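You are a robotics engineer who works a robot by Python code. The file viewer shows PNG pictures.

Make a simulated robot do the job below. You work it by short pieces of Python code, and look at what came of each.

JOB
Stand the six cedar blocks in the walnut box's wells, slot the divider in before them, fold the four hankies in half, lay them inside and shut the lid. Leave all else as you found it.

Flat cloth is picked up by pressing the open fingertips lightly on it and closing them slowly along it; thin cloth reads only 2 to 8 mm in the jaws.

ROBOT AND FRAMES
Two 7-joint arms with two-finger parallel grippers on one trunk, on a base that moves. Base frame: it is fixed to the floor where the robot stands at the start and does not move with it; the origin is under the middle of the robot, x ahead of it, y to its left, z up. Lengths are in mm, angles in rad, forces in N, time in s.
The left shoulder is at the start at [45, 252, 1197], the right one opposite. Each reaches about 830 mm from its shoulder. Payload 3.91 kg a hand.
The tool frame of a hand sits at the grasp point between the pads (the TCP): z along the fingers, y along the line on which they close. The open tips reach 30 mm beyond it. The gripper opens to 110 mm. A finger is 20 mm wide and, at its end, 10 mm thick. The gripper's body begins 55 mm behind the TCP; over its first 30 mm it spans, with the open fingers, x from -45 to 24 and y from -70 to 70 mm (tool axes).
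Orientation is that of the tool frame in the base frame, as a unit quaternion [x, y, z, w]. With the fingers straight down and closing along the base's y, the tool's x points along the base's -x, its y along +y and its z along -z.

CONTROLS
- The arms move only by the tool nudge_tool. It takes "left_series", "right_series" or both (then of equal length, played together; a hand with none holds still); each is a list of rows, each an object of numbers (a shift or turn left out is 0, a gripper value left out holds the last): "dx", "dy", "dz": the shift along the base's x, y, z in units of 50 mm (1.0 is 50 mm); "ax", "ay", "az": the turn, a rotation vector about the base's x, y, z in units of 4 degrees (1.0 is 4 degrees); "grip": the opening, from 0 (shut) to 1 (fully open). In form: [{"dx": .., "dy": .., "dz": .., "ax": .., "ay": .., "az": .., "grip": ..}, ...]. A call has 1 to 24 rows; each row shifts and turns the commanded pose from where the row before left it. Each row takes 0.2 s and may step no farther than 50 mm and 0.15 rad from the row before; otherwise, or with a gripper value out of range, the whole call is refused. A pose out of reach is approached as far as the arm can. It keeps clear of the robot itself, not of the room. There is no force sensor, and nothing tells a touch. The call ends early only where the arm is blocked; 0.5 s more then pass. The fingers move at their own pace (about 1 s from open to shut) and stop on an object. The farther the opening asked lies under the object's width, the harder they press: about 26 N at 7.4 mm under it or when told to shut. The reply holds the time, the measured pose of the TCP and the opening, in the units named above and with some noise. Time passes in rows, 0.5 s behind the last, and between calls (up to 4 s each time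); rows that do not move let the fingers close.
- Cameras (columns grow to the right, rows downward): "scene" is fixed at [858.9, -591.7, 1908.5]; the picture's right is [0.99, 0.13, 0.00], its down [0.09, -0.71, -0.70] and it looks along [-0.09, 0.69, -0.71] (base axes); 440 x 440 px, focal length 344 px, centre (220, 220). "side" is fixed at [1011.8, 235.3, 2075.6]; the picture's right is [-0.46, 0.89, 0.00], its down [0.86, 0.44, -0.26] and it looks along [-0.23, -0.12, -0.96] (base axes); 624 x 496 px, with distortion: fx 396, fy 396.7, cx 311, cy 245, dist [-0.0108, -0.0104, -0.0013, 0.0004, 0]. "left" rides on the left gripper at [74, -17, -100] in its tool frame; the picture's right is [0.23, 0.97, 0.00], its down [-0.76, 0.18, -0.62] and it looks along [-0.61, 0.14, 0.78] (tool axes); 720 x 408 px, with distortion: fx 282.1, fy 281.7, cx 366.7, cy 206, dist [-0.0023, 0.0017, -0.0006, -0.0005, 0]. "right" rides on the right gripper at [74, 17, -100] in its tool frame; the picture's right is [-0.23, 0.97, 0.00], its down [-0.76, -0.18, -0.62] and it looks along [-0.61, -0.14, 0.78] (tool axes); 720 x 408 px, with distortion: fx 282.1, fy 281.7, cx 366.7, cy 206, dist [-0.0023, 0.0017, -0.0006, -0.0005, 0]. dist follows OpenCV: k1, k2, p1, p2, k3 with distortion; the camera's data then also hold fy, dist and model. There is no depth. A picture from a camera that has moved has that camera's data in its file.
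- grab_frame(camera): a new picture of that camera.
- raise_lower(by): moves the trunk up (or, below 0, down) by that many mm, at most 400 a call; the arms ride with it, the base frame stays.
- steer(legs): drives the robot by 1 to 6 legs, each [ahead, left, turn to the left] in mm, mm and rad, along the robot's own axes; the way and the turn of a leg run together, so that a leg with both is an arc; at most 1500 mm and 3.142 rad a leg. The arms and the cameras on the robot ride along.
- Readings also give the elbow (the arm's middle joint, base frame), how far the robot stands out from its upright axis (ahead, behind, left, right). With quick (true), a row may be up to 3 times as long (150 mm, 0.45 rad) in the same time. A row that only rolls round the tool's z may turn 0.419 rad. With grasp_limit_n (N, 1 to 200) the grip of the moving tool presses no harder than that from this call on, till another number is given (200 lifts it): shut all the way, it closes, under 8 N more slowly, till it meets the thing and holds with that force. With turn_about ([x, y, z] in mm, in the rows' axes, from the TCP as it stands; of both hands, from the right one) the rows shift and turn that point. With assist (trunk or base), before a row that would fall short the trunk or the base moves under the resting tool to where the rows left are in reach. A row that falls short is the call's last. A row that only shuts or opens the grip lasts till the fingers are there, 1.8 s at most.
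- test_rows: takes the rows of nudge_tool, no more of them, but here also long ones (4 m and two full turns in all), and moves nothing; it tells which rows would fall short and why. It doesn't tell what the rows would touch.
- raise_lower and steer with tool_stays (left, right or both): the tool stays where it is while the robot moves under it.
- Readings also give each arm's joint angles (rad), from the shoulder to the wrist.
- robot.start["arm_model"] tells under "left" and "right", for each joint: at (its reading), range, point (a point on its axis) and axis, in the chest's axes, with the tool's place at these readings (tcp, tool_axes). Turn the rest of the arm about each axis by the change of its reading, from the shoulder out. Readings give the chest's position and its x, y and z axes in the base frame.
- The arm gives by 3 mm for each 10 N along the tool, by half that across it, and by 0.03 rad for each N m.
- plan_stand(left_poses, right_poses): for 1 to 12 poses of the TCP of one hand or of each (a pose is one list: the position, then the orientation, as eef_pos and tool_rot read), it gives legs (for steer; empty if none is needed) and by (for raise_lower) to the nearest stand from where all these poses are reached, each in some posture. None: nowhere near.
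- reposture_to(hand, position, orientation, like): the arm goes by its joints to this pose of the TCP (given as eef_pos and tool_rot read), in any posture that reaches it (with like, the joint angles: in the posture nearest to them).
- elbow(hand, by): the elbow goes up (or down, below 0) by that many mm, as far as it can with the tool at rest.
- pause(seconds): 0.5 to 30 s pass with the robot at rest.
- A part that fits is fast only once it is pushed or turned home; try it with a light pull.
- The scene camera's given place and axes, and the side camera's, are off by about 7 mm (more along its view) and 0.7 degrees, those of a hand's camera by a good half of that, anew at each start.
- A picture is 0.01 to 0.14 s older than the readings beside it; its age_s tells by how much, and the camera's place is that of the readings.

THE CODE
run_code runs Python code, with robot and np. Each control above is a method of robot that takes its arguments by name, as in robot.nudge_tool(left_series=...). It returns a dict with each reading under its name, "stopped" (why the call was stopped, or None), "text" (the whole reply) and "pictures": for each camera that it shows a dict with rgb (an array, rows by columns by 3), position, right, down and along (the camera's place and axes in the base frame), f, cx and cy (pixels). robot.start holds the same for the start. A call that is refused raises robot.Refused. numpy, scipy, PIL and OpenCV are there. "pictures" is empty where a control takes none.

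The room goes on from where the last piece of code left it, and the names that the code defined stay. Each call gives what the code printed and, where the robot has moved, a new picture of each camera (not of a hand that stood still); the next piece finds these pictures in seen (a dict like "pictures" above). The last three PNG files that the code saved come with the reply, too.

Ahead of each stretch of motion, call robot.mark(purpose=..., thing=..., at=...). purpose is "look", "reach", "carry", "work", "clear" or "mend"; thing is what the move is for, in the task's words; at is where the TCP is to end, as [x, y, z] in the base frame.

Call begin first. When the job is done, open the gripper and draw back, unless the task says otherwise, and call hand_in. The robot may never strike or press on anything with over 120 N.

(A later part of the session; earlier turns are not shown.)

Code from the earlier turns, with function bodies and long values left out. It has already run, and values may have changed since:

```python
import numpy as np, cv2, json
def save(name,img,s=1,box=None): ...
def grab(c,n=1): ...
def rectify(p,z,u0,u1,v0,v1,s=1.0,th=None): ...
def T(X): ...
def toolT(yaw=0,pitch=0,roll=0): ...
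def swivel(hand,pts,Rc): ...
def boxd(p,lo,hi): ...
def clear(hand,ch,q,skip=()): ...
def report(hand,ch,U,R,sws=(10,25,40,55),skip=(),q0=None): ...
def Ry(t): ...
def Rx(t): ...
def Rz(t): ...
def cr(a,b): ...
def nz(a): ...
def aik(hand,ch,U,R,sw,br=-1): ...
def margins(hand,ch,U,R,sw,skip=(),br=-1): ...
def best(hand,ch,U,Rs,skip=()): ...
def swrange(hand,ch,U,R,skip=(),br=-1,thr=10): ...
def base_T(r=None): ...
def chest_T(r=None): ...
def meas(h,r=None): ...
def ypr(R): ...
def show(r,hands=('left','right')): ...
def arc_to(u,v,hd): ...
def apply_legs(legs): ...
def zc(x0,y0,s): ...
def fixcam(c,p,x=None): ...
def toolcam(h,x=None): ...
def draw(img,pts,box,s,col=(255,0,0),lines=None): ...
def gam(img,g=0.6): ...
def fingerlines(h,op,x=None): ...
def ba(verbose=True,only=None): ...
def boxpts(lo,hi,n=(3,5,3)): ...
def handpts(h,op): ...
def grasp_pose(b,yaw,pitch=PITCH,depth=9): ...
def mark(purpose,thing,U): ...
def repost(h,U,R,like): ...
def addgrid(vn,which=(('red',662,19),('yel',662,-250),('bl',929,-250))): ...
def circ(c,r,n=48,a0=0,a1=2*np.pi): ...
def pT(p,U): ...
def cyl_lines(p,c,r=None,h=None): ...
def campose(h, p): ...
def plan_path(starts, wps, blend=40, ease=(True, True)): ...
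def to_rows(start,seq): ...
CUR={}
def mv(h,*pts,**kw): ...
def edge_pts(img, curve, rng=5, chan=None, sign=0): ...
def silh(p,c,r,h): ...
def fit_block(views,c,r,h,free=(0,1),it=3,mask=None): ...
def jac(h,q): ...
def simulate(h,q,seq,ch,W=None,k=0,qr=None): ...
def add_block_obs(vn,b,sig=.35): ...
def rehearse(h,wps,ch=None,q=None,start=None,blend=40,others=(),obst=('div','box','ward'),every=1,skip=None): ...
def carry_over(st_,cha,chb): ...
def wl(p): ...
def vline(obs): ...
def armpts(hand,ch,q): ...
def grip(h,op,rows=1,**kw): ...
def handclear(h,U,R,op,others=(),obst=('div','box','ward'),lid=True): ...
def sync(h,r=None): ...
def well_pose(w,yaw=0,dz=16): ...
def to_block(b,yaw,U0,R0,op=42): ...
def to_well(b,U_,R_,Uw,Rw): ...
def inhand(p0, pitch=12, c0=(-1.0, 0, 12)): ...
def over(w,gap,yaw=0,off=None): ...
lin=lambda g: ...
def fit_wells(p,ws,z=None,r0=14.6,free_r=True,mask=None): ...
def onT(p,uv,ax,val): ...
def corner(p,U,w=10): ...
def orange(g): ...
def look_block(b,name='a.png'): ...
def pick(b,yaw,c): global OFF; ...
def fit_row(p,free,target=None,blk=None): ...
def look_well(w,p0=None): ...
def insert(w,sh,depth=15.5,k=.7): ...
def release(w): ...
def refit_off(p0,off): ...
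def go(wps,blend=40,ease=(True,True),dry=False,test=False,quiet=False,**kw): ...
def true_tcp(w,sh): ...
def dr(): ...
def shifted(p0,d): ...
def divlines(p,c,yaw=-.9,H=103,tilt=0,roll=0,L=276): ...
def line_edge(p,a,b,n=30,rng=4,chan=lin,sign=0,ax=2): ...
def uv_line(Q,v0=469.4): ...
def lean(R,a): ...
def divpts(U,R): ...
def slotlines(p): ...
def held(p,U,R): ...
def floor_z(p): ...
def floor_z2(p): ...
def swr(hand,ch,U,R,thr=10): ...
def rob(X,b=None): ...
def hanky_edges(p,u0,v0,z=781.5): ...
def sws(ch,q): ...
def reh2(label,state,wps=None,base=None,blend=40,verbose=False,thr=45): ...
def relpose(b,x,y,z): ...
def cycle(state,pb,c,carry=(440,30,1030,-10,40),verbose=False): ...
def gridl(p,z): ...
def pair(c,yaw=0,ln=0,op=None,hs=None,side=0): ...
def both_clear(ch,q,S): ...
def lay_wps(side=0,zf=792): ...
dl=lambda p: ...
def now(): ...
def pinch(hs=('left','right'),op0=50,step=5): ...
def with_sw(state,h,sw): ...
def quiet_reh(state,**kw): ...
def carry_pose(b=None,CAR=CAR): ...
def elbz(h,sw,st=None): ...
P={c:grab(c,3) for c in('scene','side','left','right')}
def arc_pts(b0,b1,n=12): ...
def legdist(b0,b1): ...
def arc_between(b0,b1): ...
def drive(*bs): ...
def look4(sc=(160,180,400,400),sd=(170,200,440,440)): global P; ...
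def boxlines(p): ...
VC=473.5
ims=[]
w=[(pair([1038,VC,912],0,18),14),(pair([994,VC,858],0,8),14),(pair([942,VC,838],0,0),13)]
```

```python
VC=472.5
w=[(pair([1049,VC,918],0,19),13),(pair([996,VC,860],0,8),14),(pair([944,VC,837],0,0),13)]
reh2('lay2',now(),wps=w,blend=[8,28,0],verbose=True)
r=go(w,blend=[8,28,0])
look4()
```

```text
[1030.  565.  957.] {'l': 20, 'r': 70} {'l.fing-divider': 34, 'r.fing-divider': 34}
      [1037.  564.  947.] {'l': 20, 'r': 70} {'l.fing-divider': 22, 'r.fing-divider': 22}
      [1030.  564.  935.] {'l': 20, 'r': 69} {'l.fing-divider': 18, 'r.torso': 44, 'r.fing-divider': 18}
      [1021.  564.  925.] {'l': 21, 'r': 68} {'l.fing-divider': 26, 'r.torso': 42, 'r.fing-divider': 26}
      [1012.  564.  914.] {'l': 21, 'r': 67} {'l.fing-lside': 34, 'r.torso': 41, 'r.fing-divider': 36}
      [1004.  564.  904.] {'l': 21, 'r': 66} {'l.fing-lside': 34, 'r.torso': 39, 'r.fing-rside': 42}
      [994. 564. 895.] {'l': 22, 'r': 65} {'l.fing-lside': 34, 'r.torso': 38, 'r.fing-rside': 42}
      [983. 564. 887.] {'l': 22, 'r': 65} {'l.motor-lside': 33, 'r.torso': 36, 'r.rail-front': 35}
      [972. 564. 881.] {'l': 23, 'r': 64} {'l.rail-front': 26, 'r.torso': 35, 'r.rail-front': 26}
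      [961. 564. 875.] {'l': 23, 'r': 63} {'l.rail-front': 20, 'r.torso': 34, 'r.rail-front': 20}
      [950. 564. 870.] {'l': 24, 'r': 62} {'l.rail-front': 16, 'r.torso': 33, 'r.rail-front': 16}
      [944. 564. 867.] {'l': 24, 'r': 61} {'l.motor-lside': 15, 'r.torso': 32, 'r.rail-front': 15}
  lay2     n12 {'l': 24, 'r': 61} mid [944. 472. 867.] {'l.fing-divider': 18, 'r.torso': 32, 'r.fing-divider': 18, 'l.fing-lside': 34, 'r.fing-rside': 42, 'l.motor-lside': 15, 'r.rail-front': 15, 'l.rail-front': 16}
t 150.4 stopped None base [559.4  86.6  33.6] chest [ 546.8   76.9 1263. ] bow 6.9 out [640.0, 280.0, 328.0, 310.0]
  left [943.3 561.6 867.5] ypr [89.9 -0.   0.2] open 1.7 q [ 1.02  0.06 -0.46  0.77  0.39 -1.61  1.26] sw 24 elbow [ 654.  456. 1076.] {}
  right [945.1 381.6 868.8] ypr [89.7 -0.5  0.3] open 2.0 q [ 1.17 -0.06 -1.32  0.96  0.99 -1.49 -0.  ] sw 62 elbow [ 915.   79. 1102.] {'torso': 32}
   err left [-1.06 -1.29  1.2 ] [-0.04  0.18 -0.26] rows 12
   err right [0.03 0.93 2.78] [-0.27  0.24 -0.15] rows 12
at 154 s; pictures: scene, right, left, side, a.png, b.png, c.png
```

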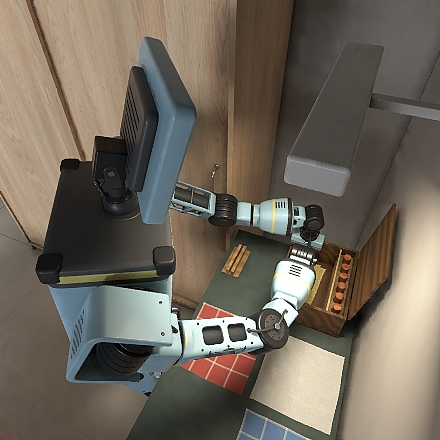

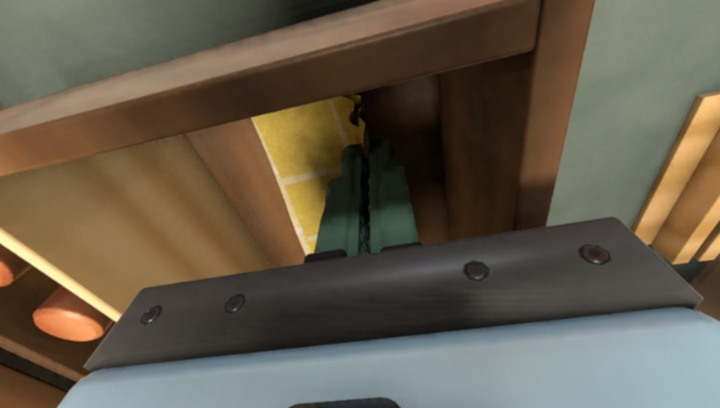

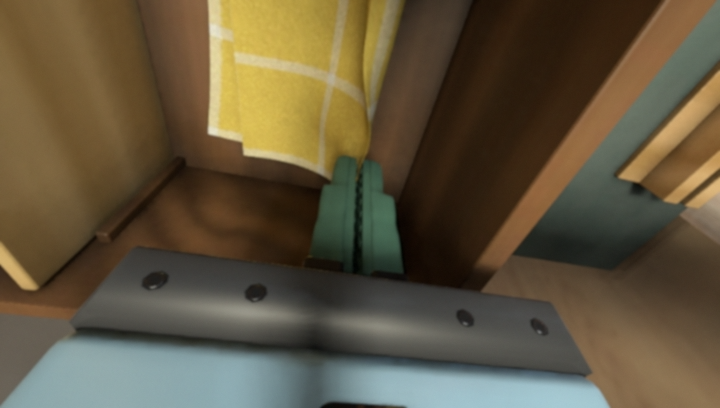

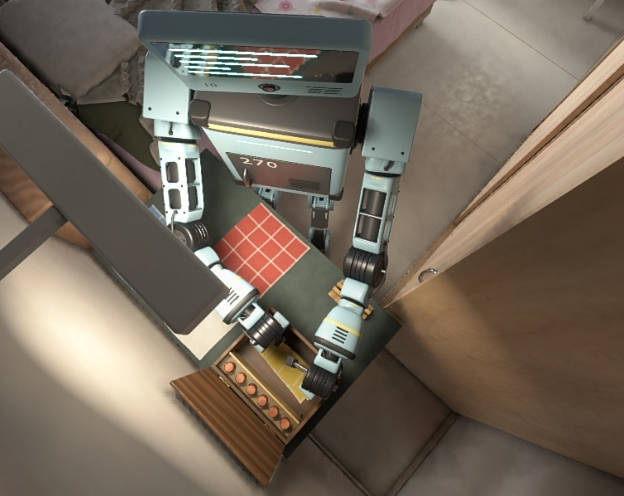

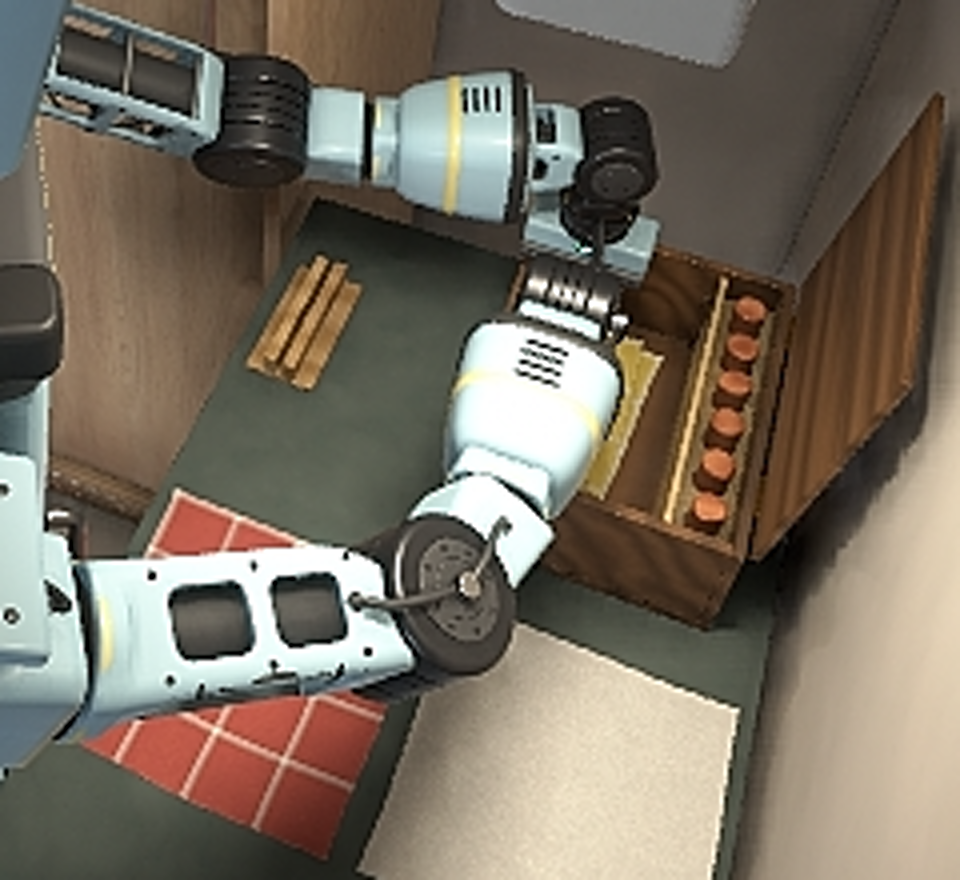

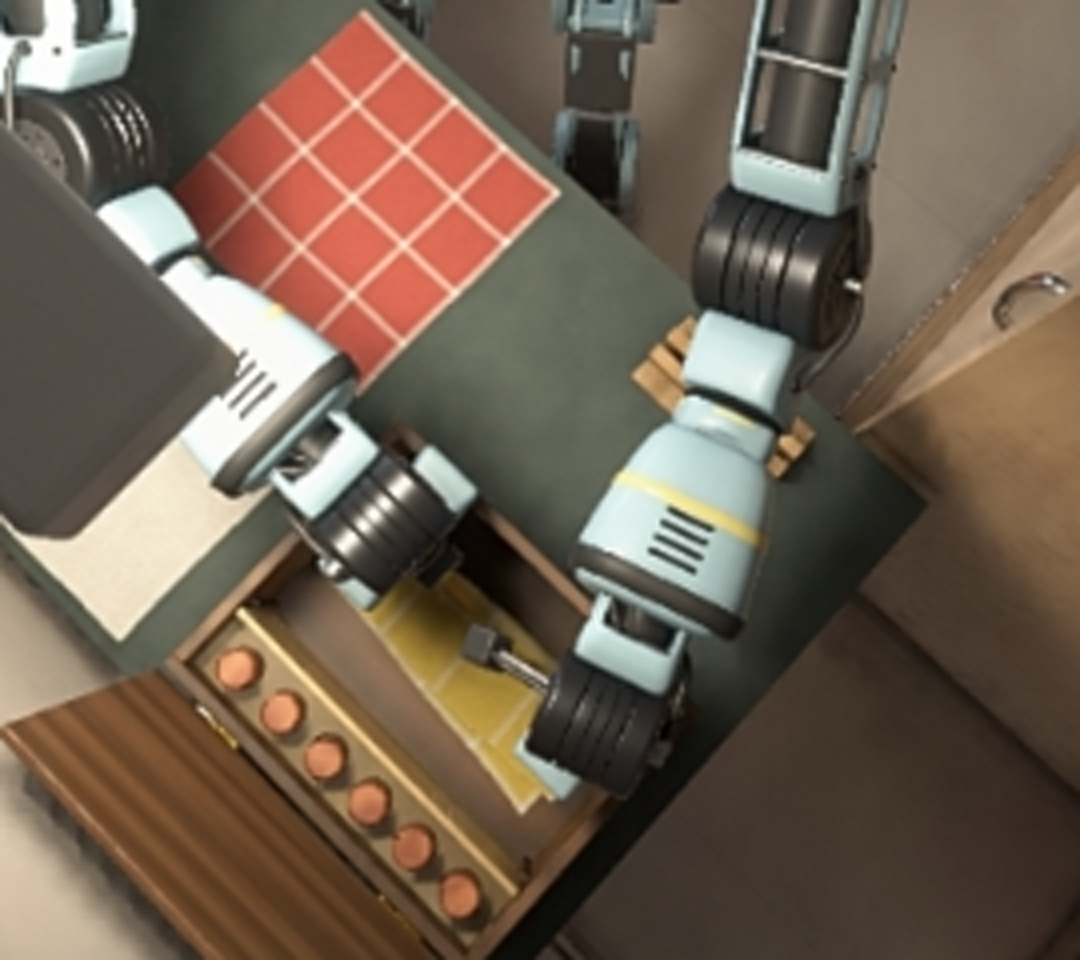

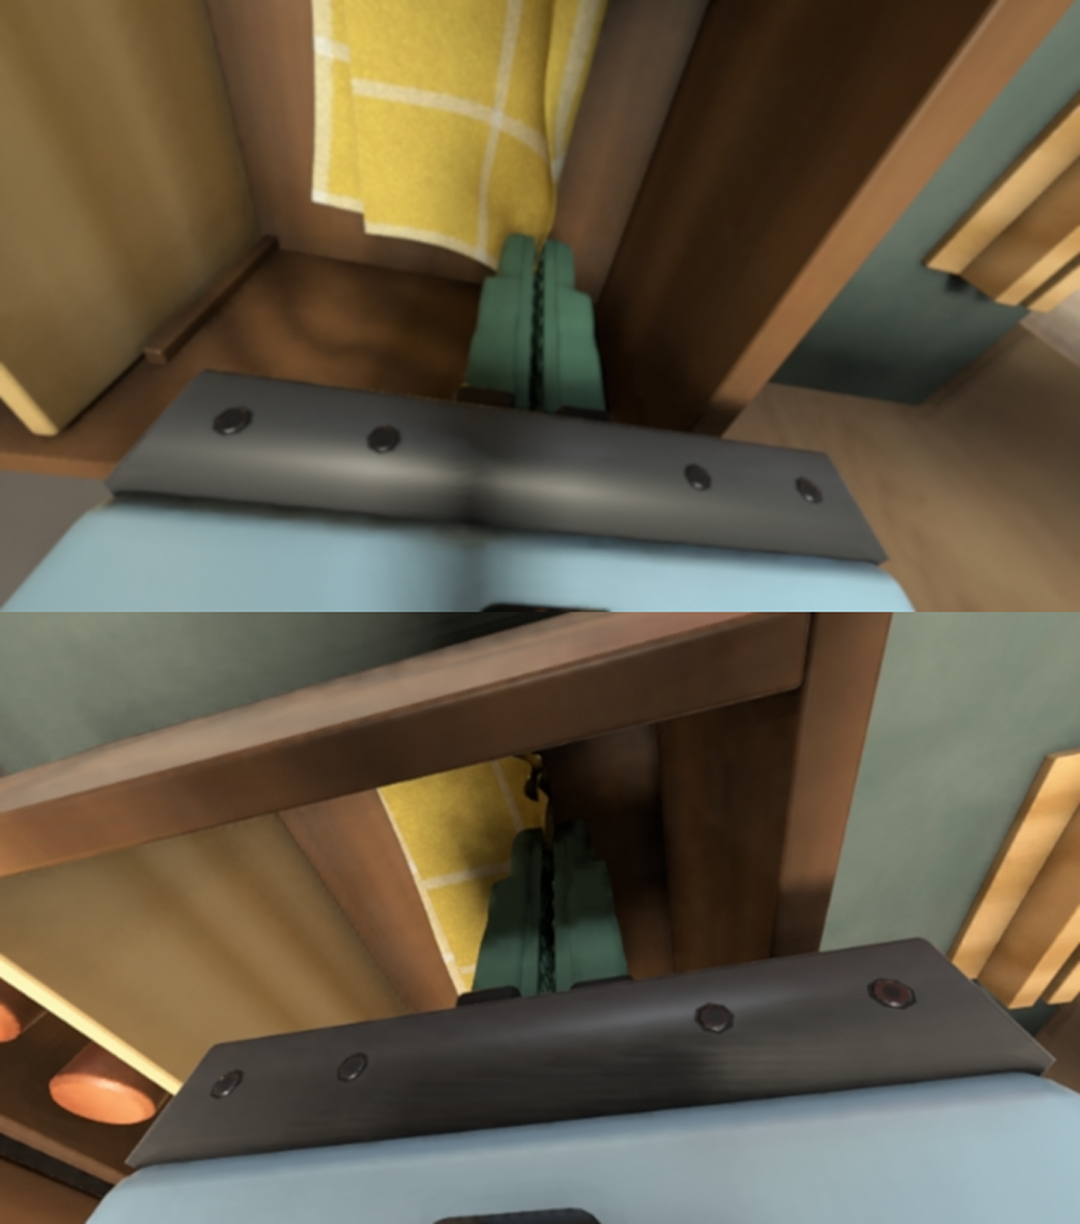

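```python
pl=fixcam('left',P['left']);pr=fixcam('right',P['right'])
print([onT(pl,uv,2,793).round(0) for uv in((208.5,133),(243,155),(208,0),(220,0),(185,166))])
print([onT(pr,uv,2,793).round(0) for uv in((252,117),(305,253),(285,182),(186,134))])
a=rectify(fixcam('side',P['side']),793,880,1140,300,640,3);save('a.png',a)
```

```text
[array([1040.,  580.,  793.]), array([1018.,  592.,  793.]), array([1031.,  505.,  793.]), array([1025.,  504.,  793.]), array([1059.,  610.,  793.])]
[array([1015.,  362.,  793.]), array([1028.,  489.,  793.]), array([1015.,  412.,  793.]), array([1063.,  362.,  793.])]
at 154 s; pictures: a.png
```

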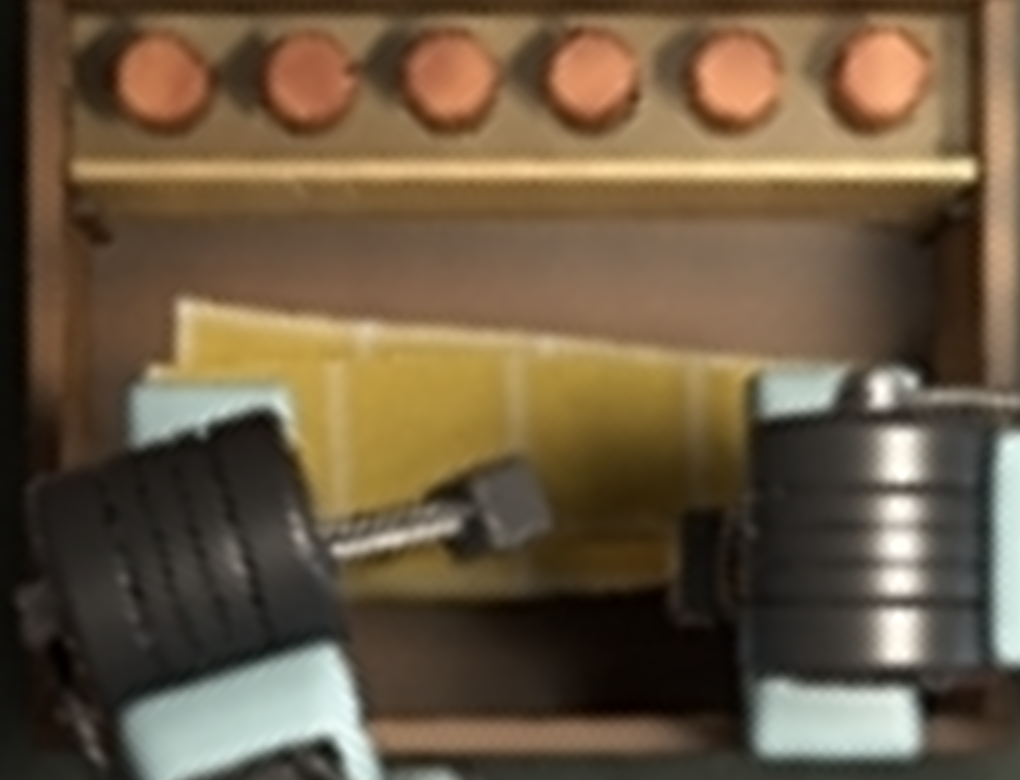

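```python
save('a.png',gam(P['left']['rgb'],.7),5,(190,0,420,200))
save('b.png',gam(P['right']['rgb'],.5),5,(230,70,440,260))
print(pl['position'],T(pl['position']),T(pr['position']))
for nm,uvs in(('edge',[(243,155),(280,160),(305,166),(321,174),(330,179)]),('line',[(236,58),(280,65),(310,72),(331,78),(350,88),(363,98),(369,110)])):
    v0=onT(pl,uvs[0],2,794)[1];print(nm,[onT(pl,uv,1,v0).round(0) for uv in uvs])
```

```text
[1051.47  198.13  970.04] [956.12 480.28 970.04] [929.7  312.85 969.11]
edge [array([1018.,  591.,  794.]), array([993., 591., 792.]), array([975., 591., 794.]), array([963., 591., 800.]), array([956., 591., 804.])]
line [array([1019.,  529.,  794.]), array([996., 529., 788.]), array([978., 529., 788.]), array([966., 529., 791.]), array([954., 529., 802.]), array([946., 529., 814.]), array([943., 529., 830.])]
at 154 s; pictures: a.png, b.png
```

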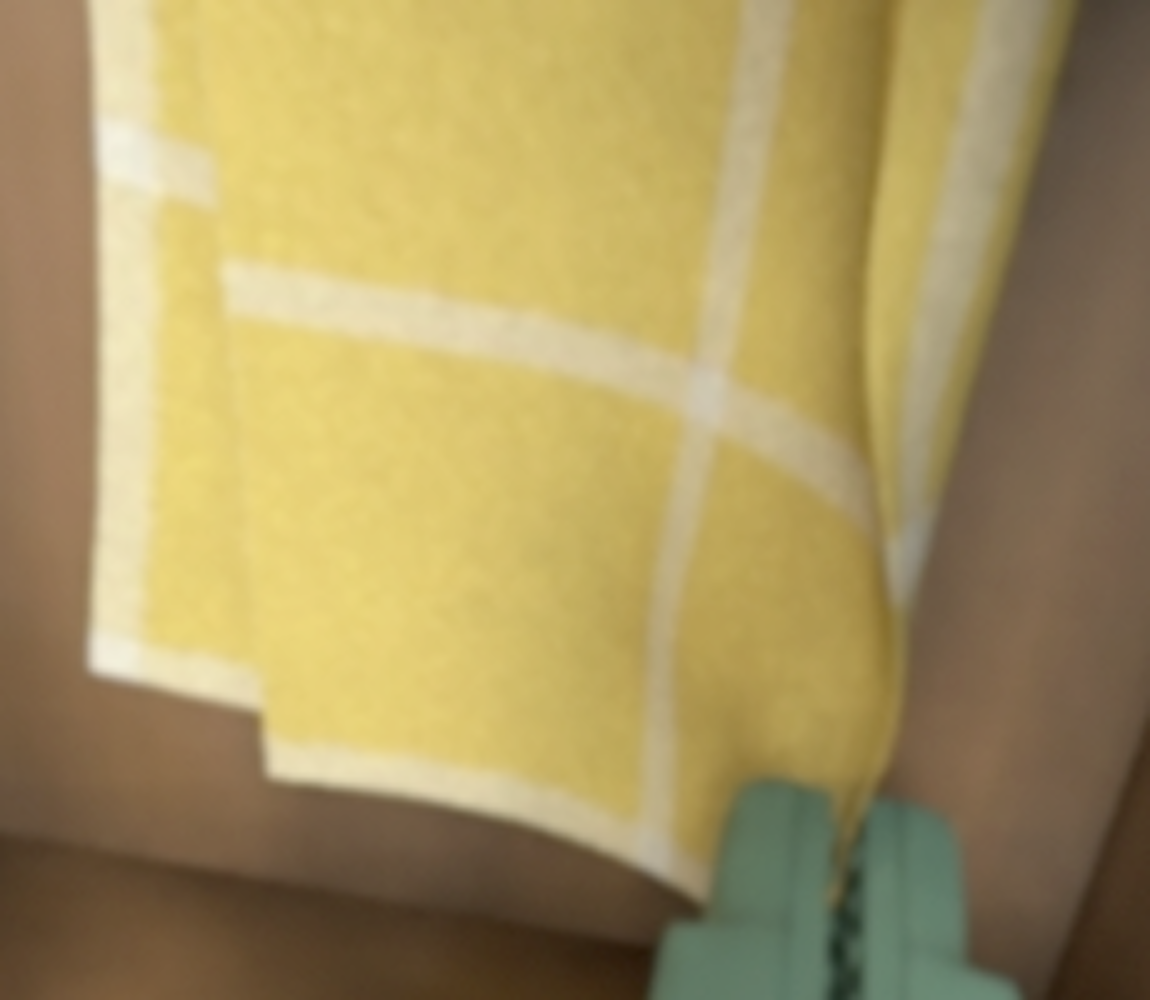

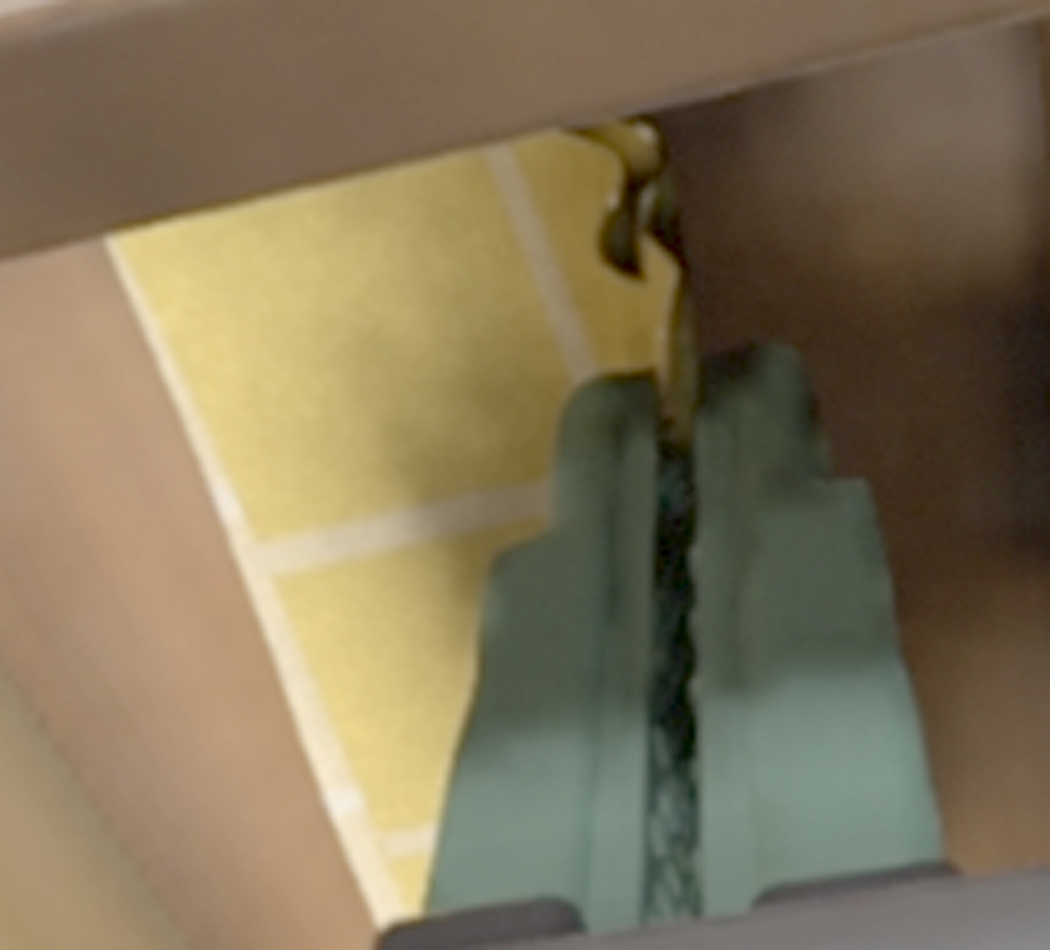

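```python
w=[(pair([934,VC-1,832],0,0,0),7)]
reh2('lay3',now(),wps=w)
r=go(w)
mark('clear','yellow hanky',[950,VC,910])
r=grip(['left','right'],14)
look4()
```

```text
lay3     n3 {'l': 24, 'r': 61} mid [934. 472. 862.] {'l.motor-lside': 11, 'r.torso': 32, 'r.rail-front': 10, 'l.rail-front': 10}
t 154.7 stopped None base [559.4  86.6  33.6] chest [ 546.7   77.  1263. ] bow 6.9 out [633.0, 280.0, 335.0, 310.0]
  left [932.7 562.5 860.1] ypr [89.9 -0.   0.2] open 1.7 q [ 0.99  0.08 -0.46  0.82  0.39 -1.62  1.26] sw 24 elbow [ 640.  458. 1065.] {'trim': 49}
  right [937.  379.1 860.8] ypr [89.7 -0.1 -0.2] open 2.0 q [ 1.15 -0.05 -1.33  0.99  0.97 -1.48  0.02] sw 62 elbow [ 918.   76. 1097.] {'torso': 32}
   err left [-0.32  1.21 -0.51] [-0.05  0.19 -0.21] rows 3
   err right [ 2.59 -0.11 -0.84] [-0.08 -0.22 -0.17] rows 3
grip [('left', 13.7, array([934.1, 563.9, 861.1])), ('right', 14.0, array([936.6, 380.3, 861.2]))] None 155.3
at 155 s; pictures: scene, right, left, side, a.png, b.png, c.png
```

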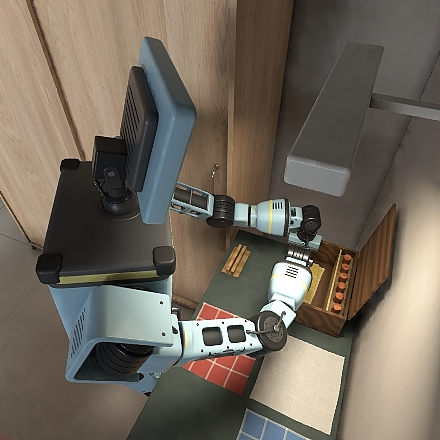

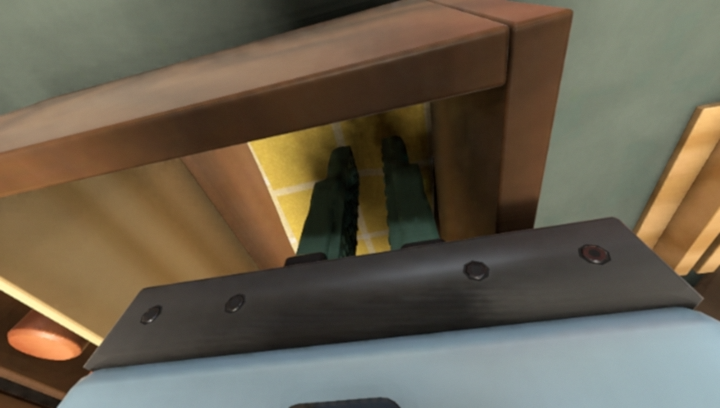

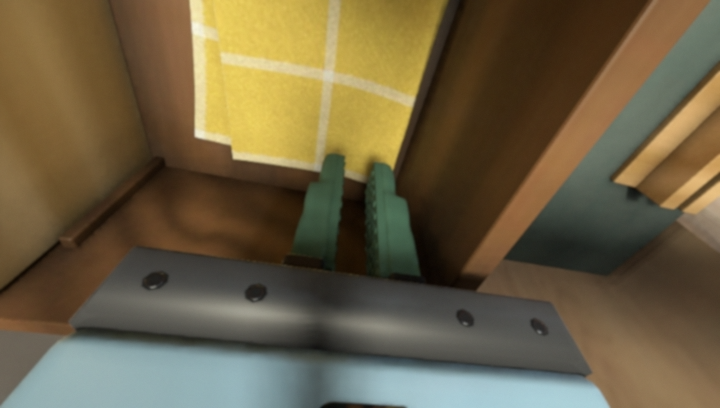

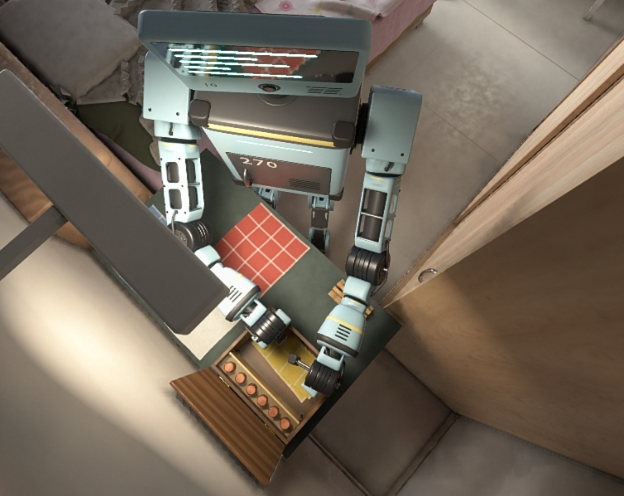

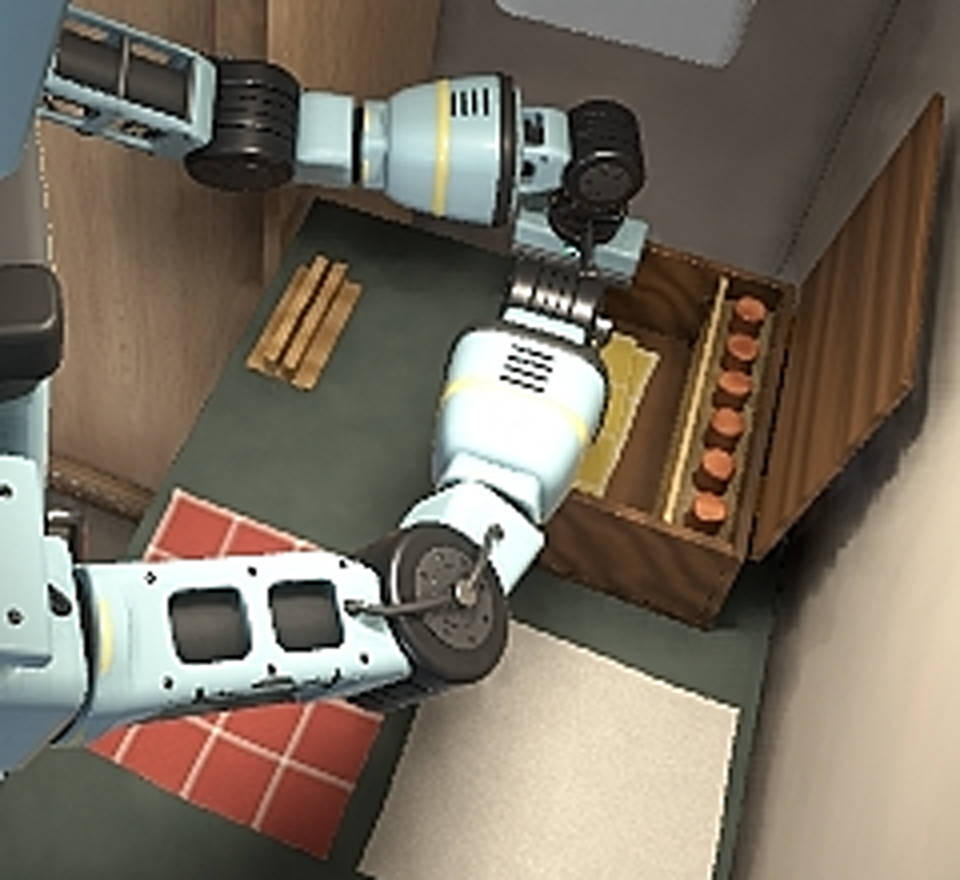

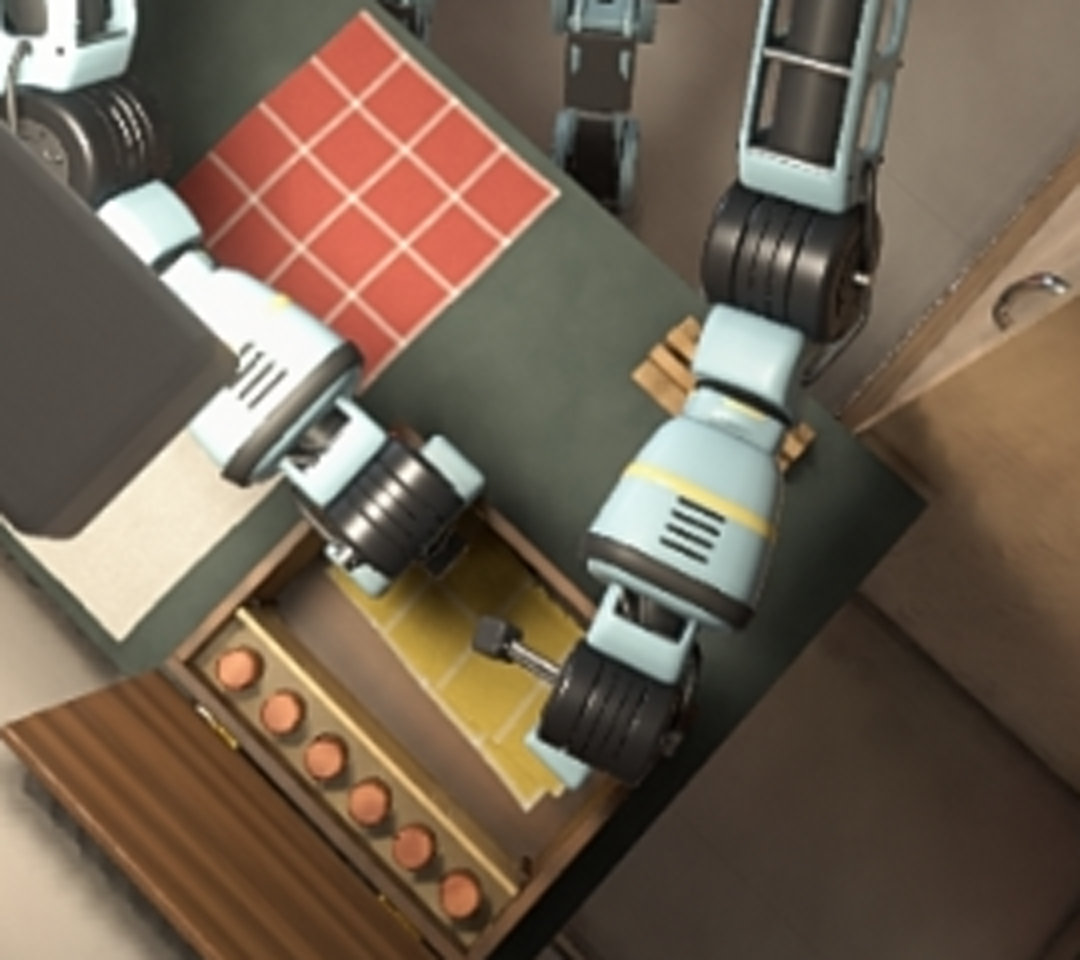

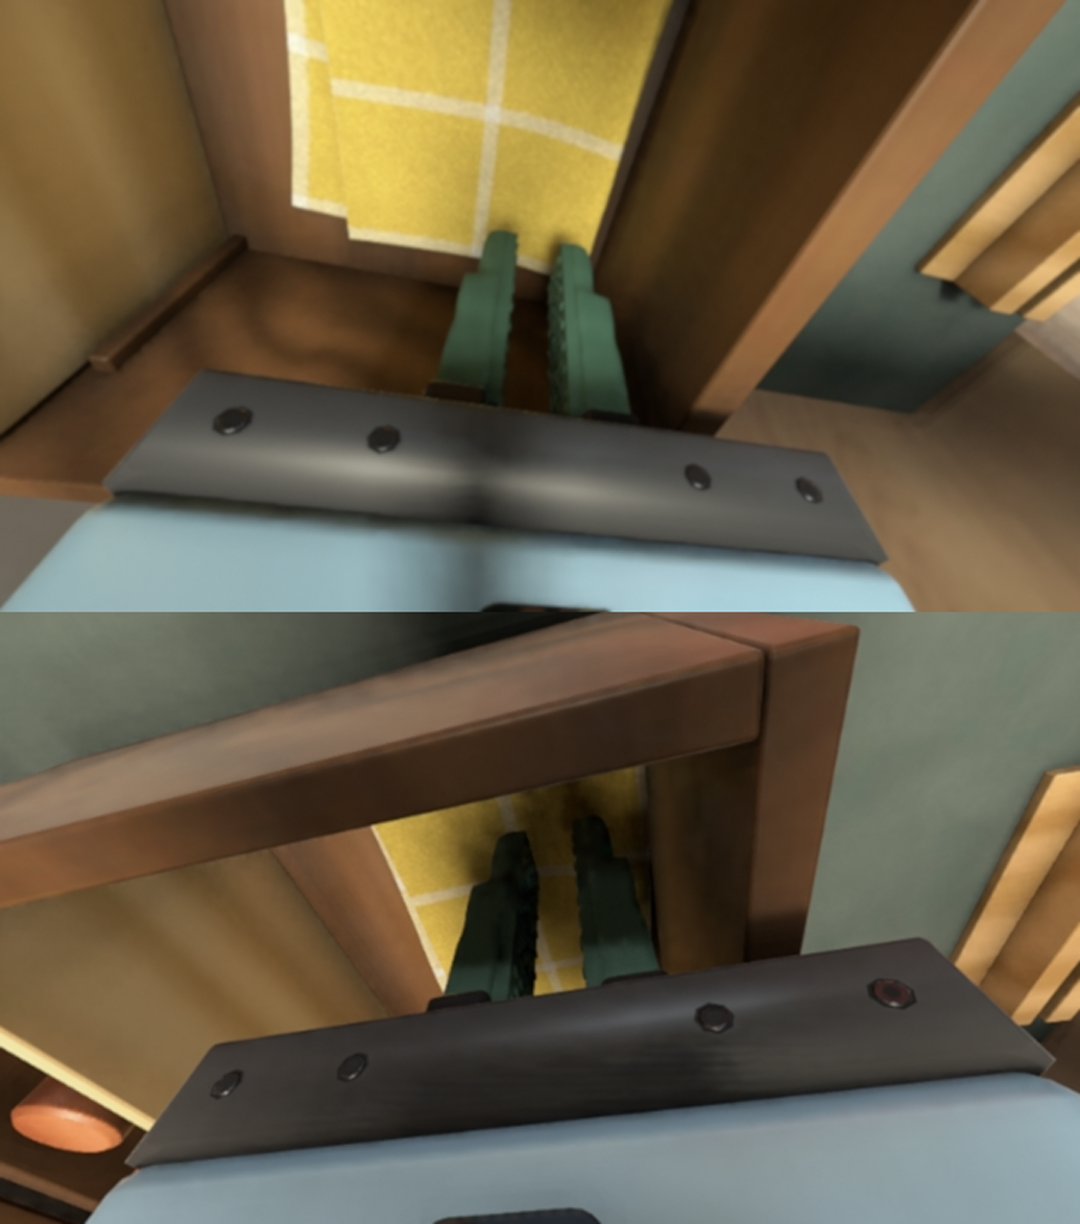

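```python
pl=fixcam('left',P['left']);pr=fixcam('right',P['right'])
print([onT(pl,uv,2,793).round(0) for uv in((194.5,137),(232.5,159),(412,103),(448,0))])
print([onT(pr,uv,2,793).round(0) for uv in((248,142),(294,253),(431,103),(436,195))])
a=rectify(pl,793,880,1140,300,640,2.5);b=rectify(pr,793,880,1140,300,640,2.5);save('a.png',gam(np.hstack([a,b]),.7))
a=rectify(fixcam('side',grab('side',8)),793,880,1140,300,640,3);save('b.png',a)
```

```text
[array([1037.,  583.,  793.]), array([1014.,  595.,  793.]), array([907., 531., 793.]), array([906., 480., 793.])]
[array([1015.,  372.,  793.]), array([1026.,  478.,  793.]), array([898., 373., 793.]), array([900., 441., 793.])]
at 155 s; pictures: a.png, b.png
```

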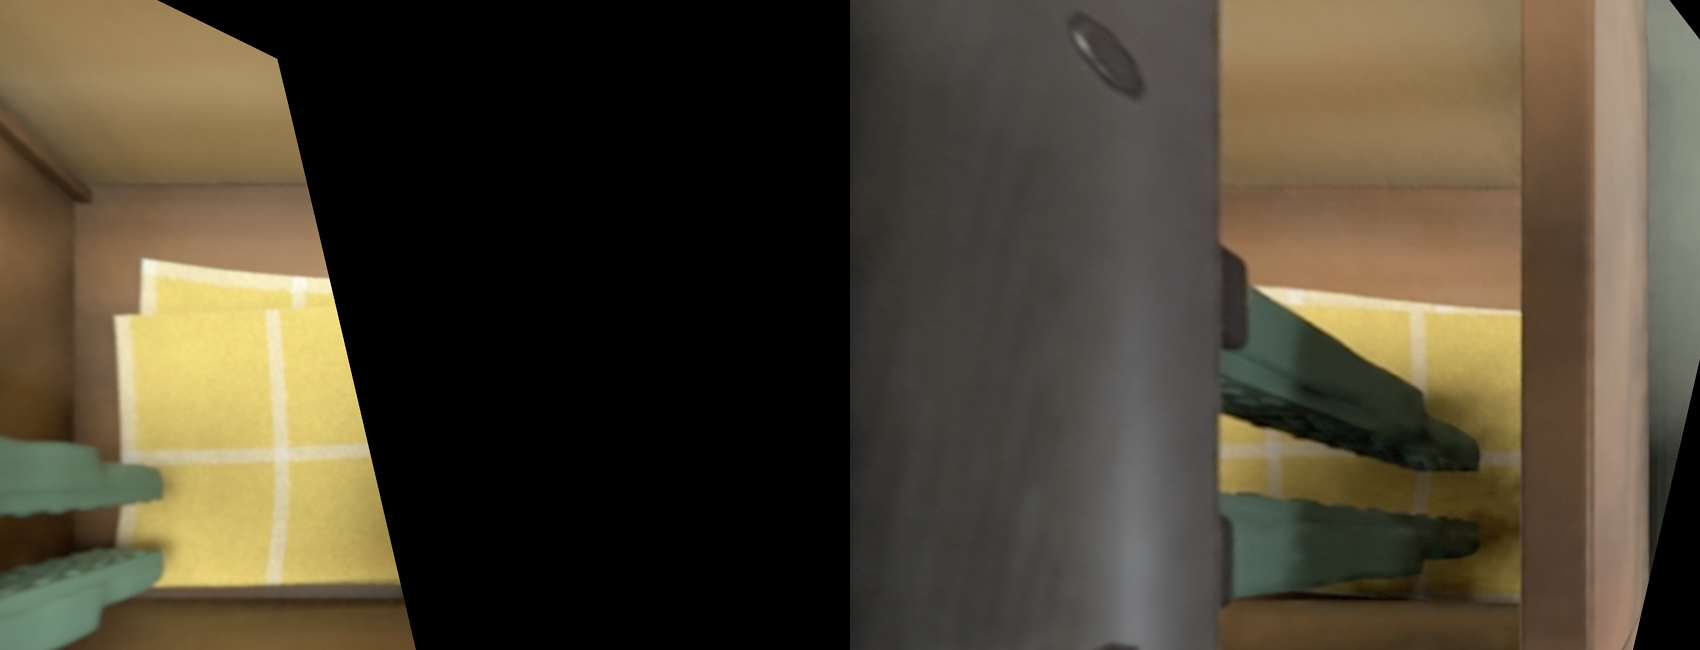

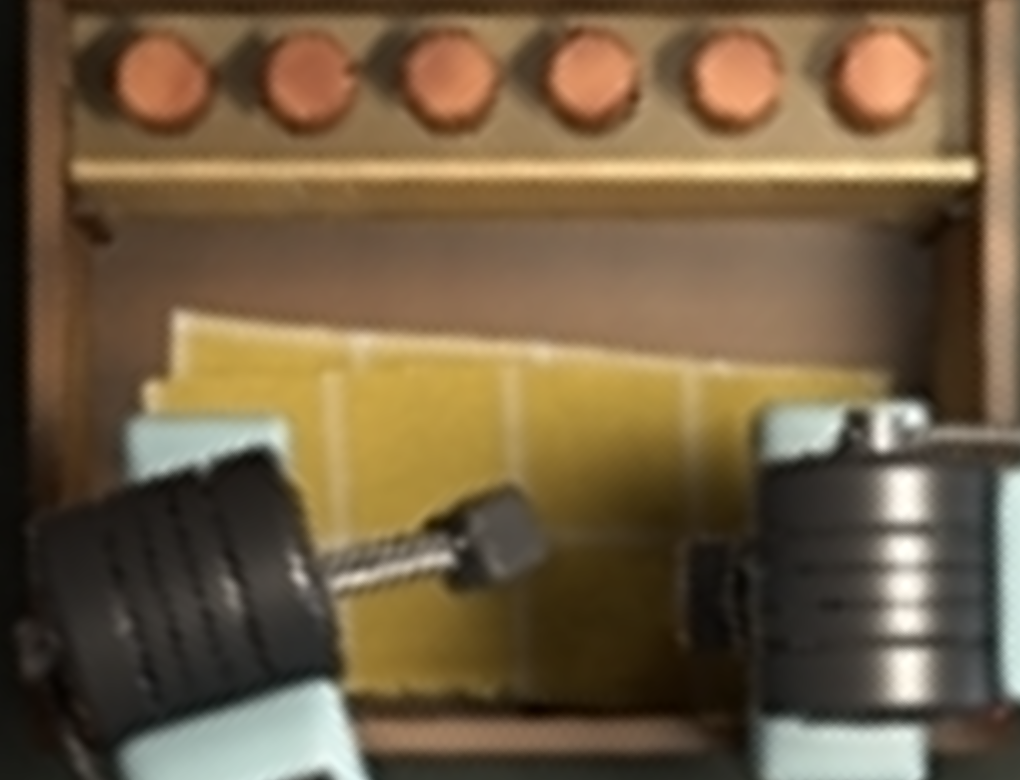

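```python
def tipp(c,ln,side=0,op=None,yaw=0):
    R=Rz(np.radians(yaw))@lean(toolT(90,side),ln);return (np.array(c,float)-R@[0,0,30],R,op)
print(tipp([0,0,0],11,15)[1][:,2])
for ln,sd in((11,15),(12,10),(14,12)):
    w=[({'left':tipp([965,558,840],6,6,2),'right':tipp([948,378,890],6,0,20)},14),({'left':tipp([988,558,815],ln,sd,0),'right':tipp([965,350,945],20,0,30)},14)]
    sa=reh2('to',now(),wps=w,blend=20)
    w2=[({'left':tipp([988,558,795],ln,sd,0)},8),({'left':tipp([1008,551,795],ln,sd,0)},6)]
    sb=reh2('stroke',sa,wps=w2,blend=2);print(sb[2]['left'].round(2))
```

```text
[ 0.18  0.26 -0.95]
  to       n10 {'l': 25, 'r': 69} mid [969. 450. 908.] {'l.torso': 43, 'l.rail-front': 4, 'r.torso': 33, 'r.fing-front': 13, 'arms': 33, 'r.fing-rside': 25}
  stroke   n7 {'l': 25, 'r': 69} mid [979. 447. 898.] {'l.box': 42, 'l.torso': 32, 'l.rail-front': 11, 'r.fing-rside': 32, 'arms': 35, 'l.fing-floor': 0}
[ 1.04 -0.08 -0.58  0.55  0.18 -1.18  1.44]
  to       n10 {'l': 24, 'r': 69} mid [968. 451. 909.] {'l.rail-front': 4, 'r.torso': 33, 'r.fing-front': 13, 'arms': 34, 'r.fing-rside': 25}
  stroke   n7 {'l': 23, 'r': 69} mid [978. 448. 899.] {'l.torso': 36, 'l.rail-front': 9, 'r.fing-rside': 32, 'arms': 43, 'l.fing-floor': 0}
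[ 1.04 -0.06 -0.53  0.54  0.26 -1.17  1.36]
  to       n10 {'l': 24, 'r': 69} mid [968. 451. 908.] {'l.rail-front': 3, 'r.torso': 33, 'r.fing-front': 13, 'arms': 34, 'r.fing-rside': 25}
  stroke   n7 {'l': 23, 'r': 69} mid [978. 447. 898.] {'l.box': 43, 'l.torso': 37, 'l.rail-front': 5, 'r.fing-rside': 32, 'l.fing-floor': 0}
[ 0.99 -0.04 -0.54  0.65  0.22 -1.18  1.4 ]
at 155 s; pictures: none, as the robot has not moved
```

```python
ln,sd=10,14
w=[({'left':tipp([962,559,844],1,4,4),'right':tipp([952,379,885],4,0,16)},14),({'left':tipp([992,559,818],ln,sd,0),'right':tipp([965,345,945],20,0,30)},15),({'left':tipp([992,559,796.5],ln,sd,0),'right':tipp([962,338,955],22,0,34)},7)]
sa=reh2('to',now(),wps=w,blend=[16,8,0],verbose=True)
go(w,blend=[16,8,0],test=True)
```

```text
[937. 563. 863.] {'l': 24, 'r': 62} {'l.rail-front': 10, 'r.torso': 33, 'r.fing-front': 14}
      [944. 561. 866.] {'l': 24, 'r': 62} {'l.rail-front': 13, 'r.torso': 36, 'r.fing-front': 17, 'arms': 41}
      [951. 560. 869.] {'l': 24, 'r': 63} {'l.rail-front': 15, 'r.torso': 38, 'r.fing-front': 20, 'arms': 36}
      [958. 558. 871.] {'l': 24, 'r': 63} {'l.rail-front': 16, 'r.torso': 40, 'r.fing-front': 24, 'arms': 32}
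      [964. 556. 870.] {'l': 24, 'r': 64} {'l.rail-front': 14, 'r.torso': 44, 'r.fing-front': 27, 'arms': 30}
      [969. 555. 866.] {'l': 24, 'r': 65} {'l.rail-front': 11, 'r.fing-rside': 29, 'arms': 31}
      [974. 554. 860.] {'l': 25, 'r': 66} {'l.rail-front': 12, 'r.fing-rside': 23, 'arms': 34}
      [979. 553. 855.] {'l': 25, 'r': 67} {'l.torso': 44, 'l.rail-front': 15, 'r.fing-rside': 21, 'arms': 38}
      [984. 552. 850.] {'l': 25, 'r': 68} {'l.torso': 43, 'l.rail-front': 17, 'r.fing-rside': 25, 'arms': 43}
      [987. 552. 843.] {'l': 26, 'r': 69} {'l.torso': 42, 'l.rail-front': 17, 'r.fing-rside': 32}
      [987. 552. 835.] {'l': 26, 'r': 69} {'l.torso': 41, 'l.fing-floor': 10, 'r.fing-rside': 35}
      [987. 552. 829.] {'l': 26, 'r': 70} {'l.torso': 40, 'l.fing-floor': 3, 'r.fing-rside': 37}
      [987. 552. 825.] {'l': 26, 'r': 70} {'l.torso': 39, 'l.fing-floor': 0, 'r.fing-rside': 38}
  to       n13 {'l': 26, 'r': 70} mid [969. 445. 904.] {'l.torso': 39, 'l.rail-front': 10, 'r.torso': 33, 'r.fing-front': 14, 'arms': 30, 'r.fing-rside': 21, 'l.fing-floor': 0}
13 rows: every row is in reach
at 155 s; pictures: scene, side
```

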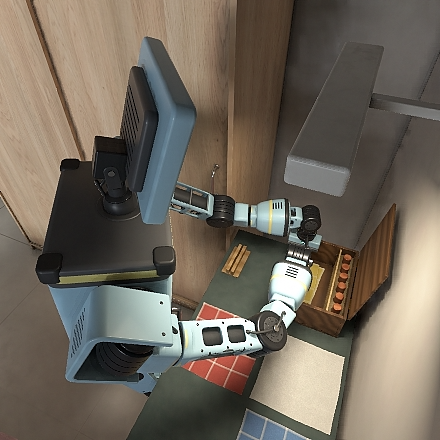

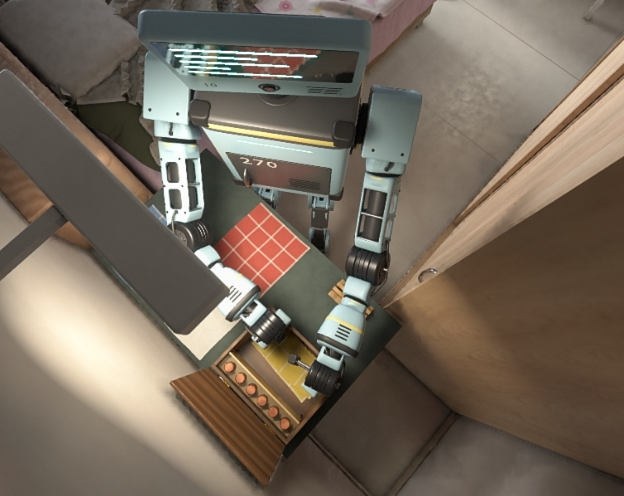

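```python
from scipy.spatial.distance import cdist
def handgap(w,blend=40):
    seq=go(w,blend=blend,dry=True);out=[]
    for i in range(len(next(iter(seq.values())))):
        X={}
        for h in('left','right'):
            U,R,g=seq[h][i] if h in seq else CUR[h];X[h]=np.vstack(list(handpts(h,g).values()))@R.T+U
        out.append(int(cdist(X['left'],X['right']).min()))
    return out
g=handgap(w,[16,8,0]);print(g)
if min(g)>18:
    mark('work','yellow hanky',w[-1][0]['left'][0])
    r=go(w,blend=[16,8,0])
    look4()
```

```text
[40, 37, 34, 31, 31, 33, 47, 64, 72, 75, 80, 86, 88]
t 158.4 stopped None base [559.4  86.6  33.6] chest [ 546.6   76.8 1263. ] bow 6.9 out [653.0, 280.0, 317.0, 325.0]
  left [984.4 551.4 825.6] ypr [ 92.2  13.5 -10.3] open 0.1 q [ 0.98 -0.   -0.59  0.71  0.22 -1.27  1.42] sw 27 elbow [ 657.  433. 1064.] {'box': 46, 'torso': 41}
  right [950.9 336.2 983.8] ypr [ 90.1   0.2 -21.8] open 33.4 q [ 1.31  0.12 -1.4   1.54  0.83 -1.8   0.32] sw 71 elbow [ 967.   41. 1140.] {}
   err left [-0.27 -0.75  2.44] [-0.19 -0.04 -0.1 ] rows 13
   err right [-0.78 -1.08  0.76] [0.18 0.33 0.2 ] rows 13
at 158 s; pictures: scene, right, left, side, a.png, b.png, c.png
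```

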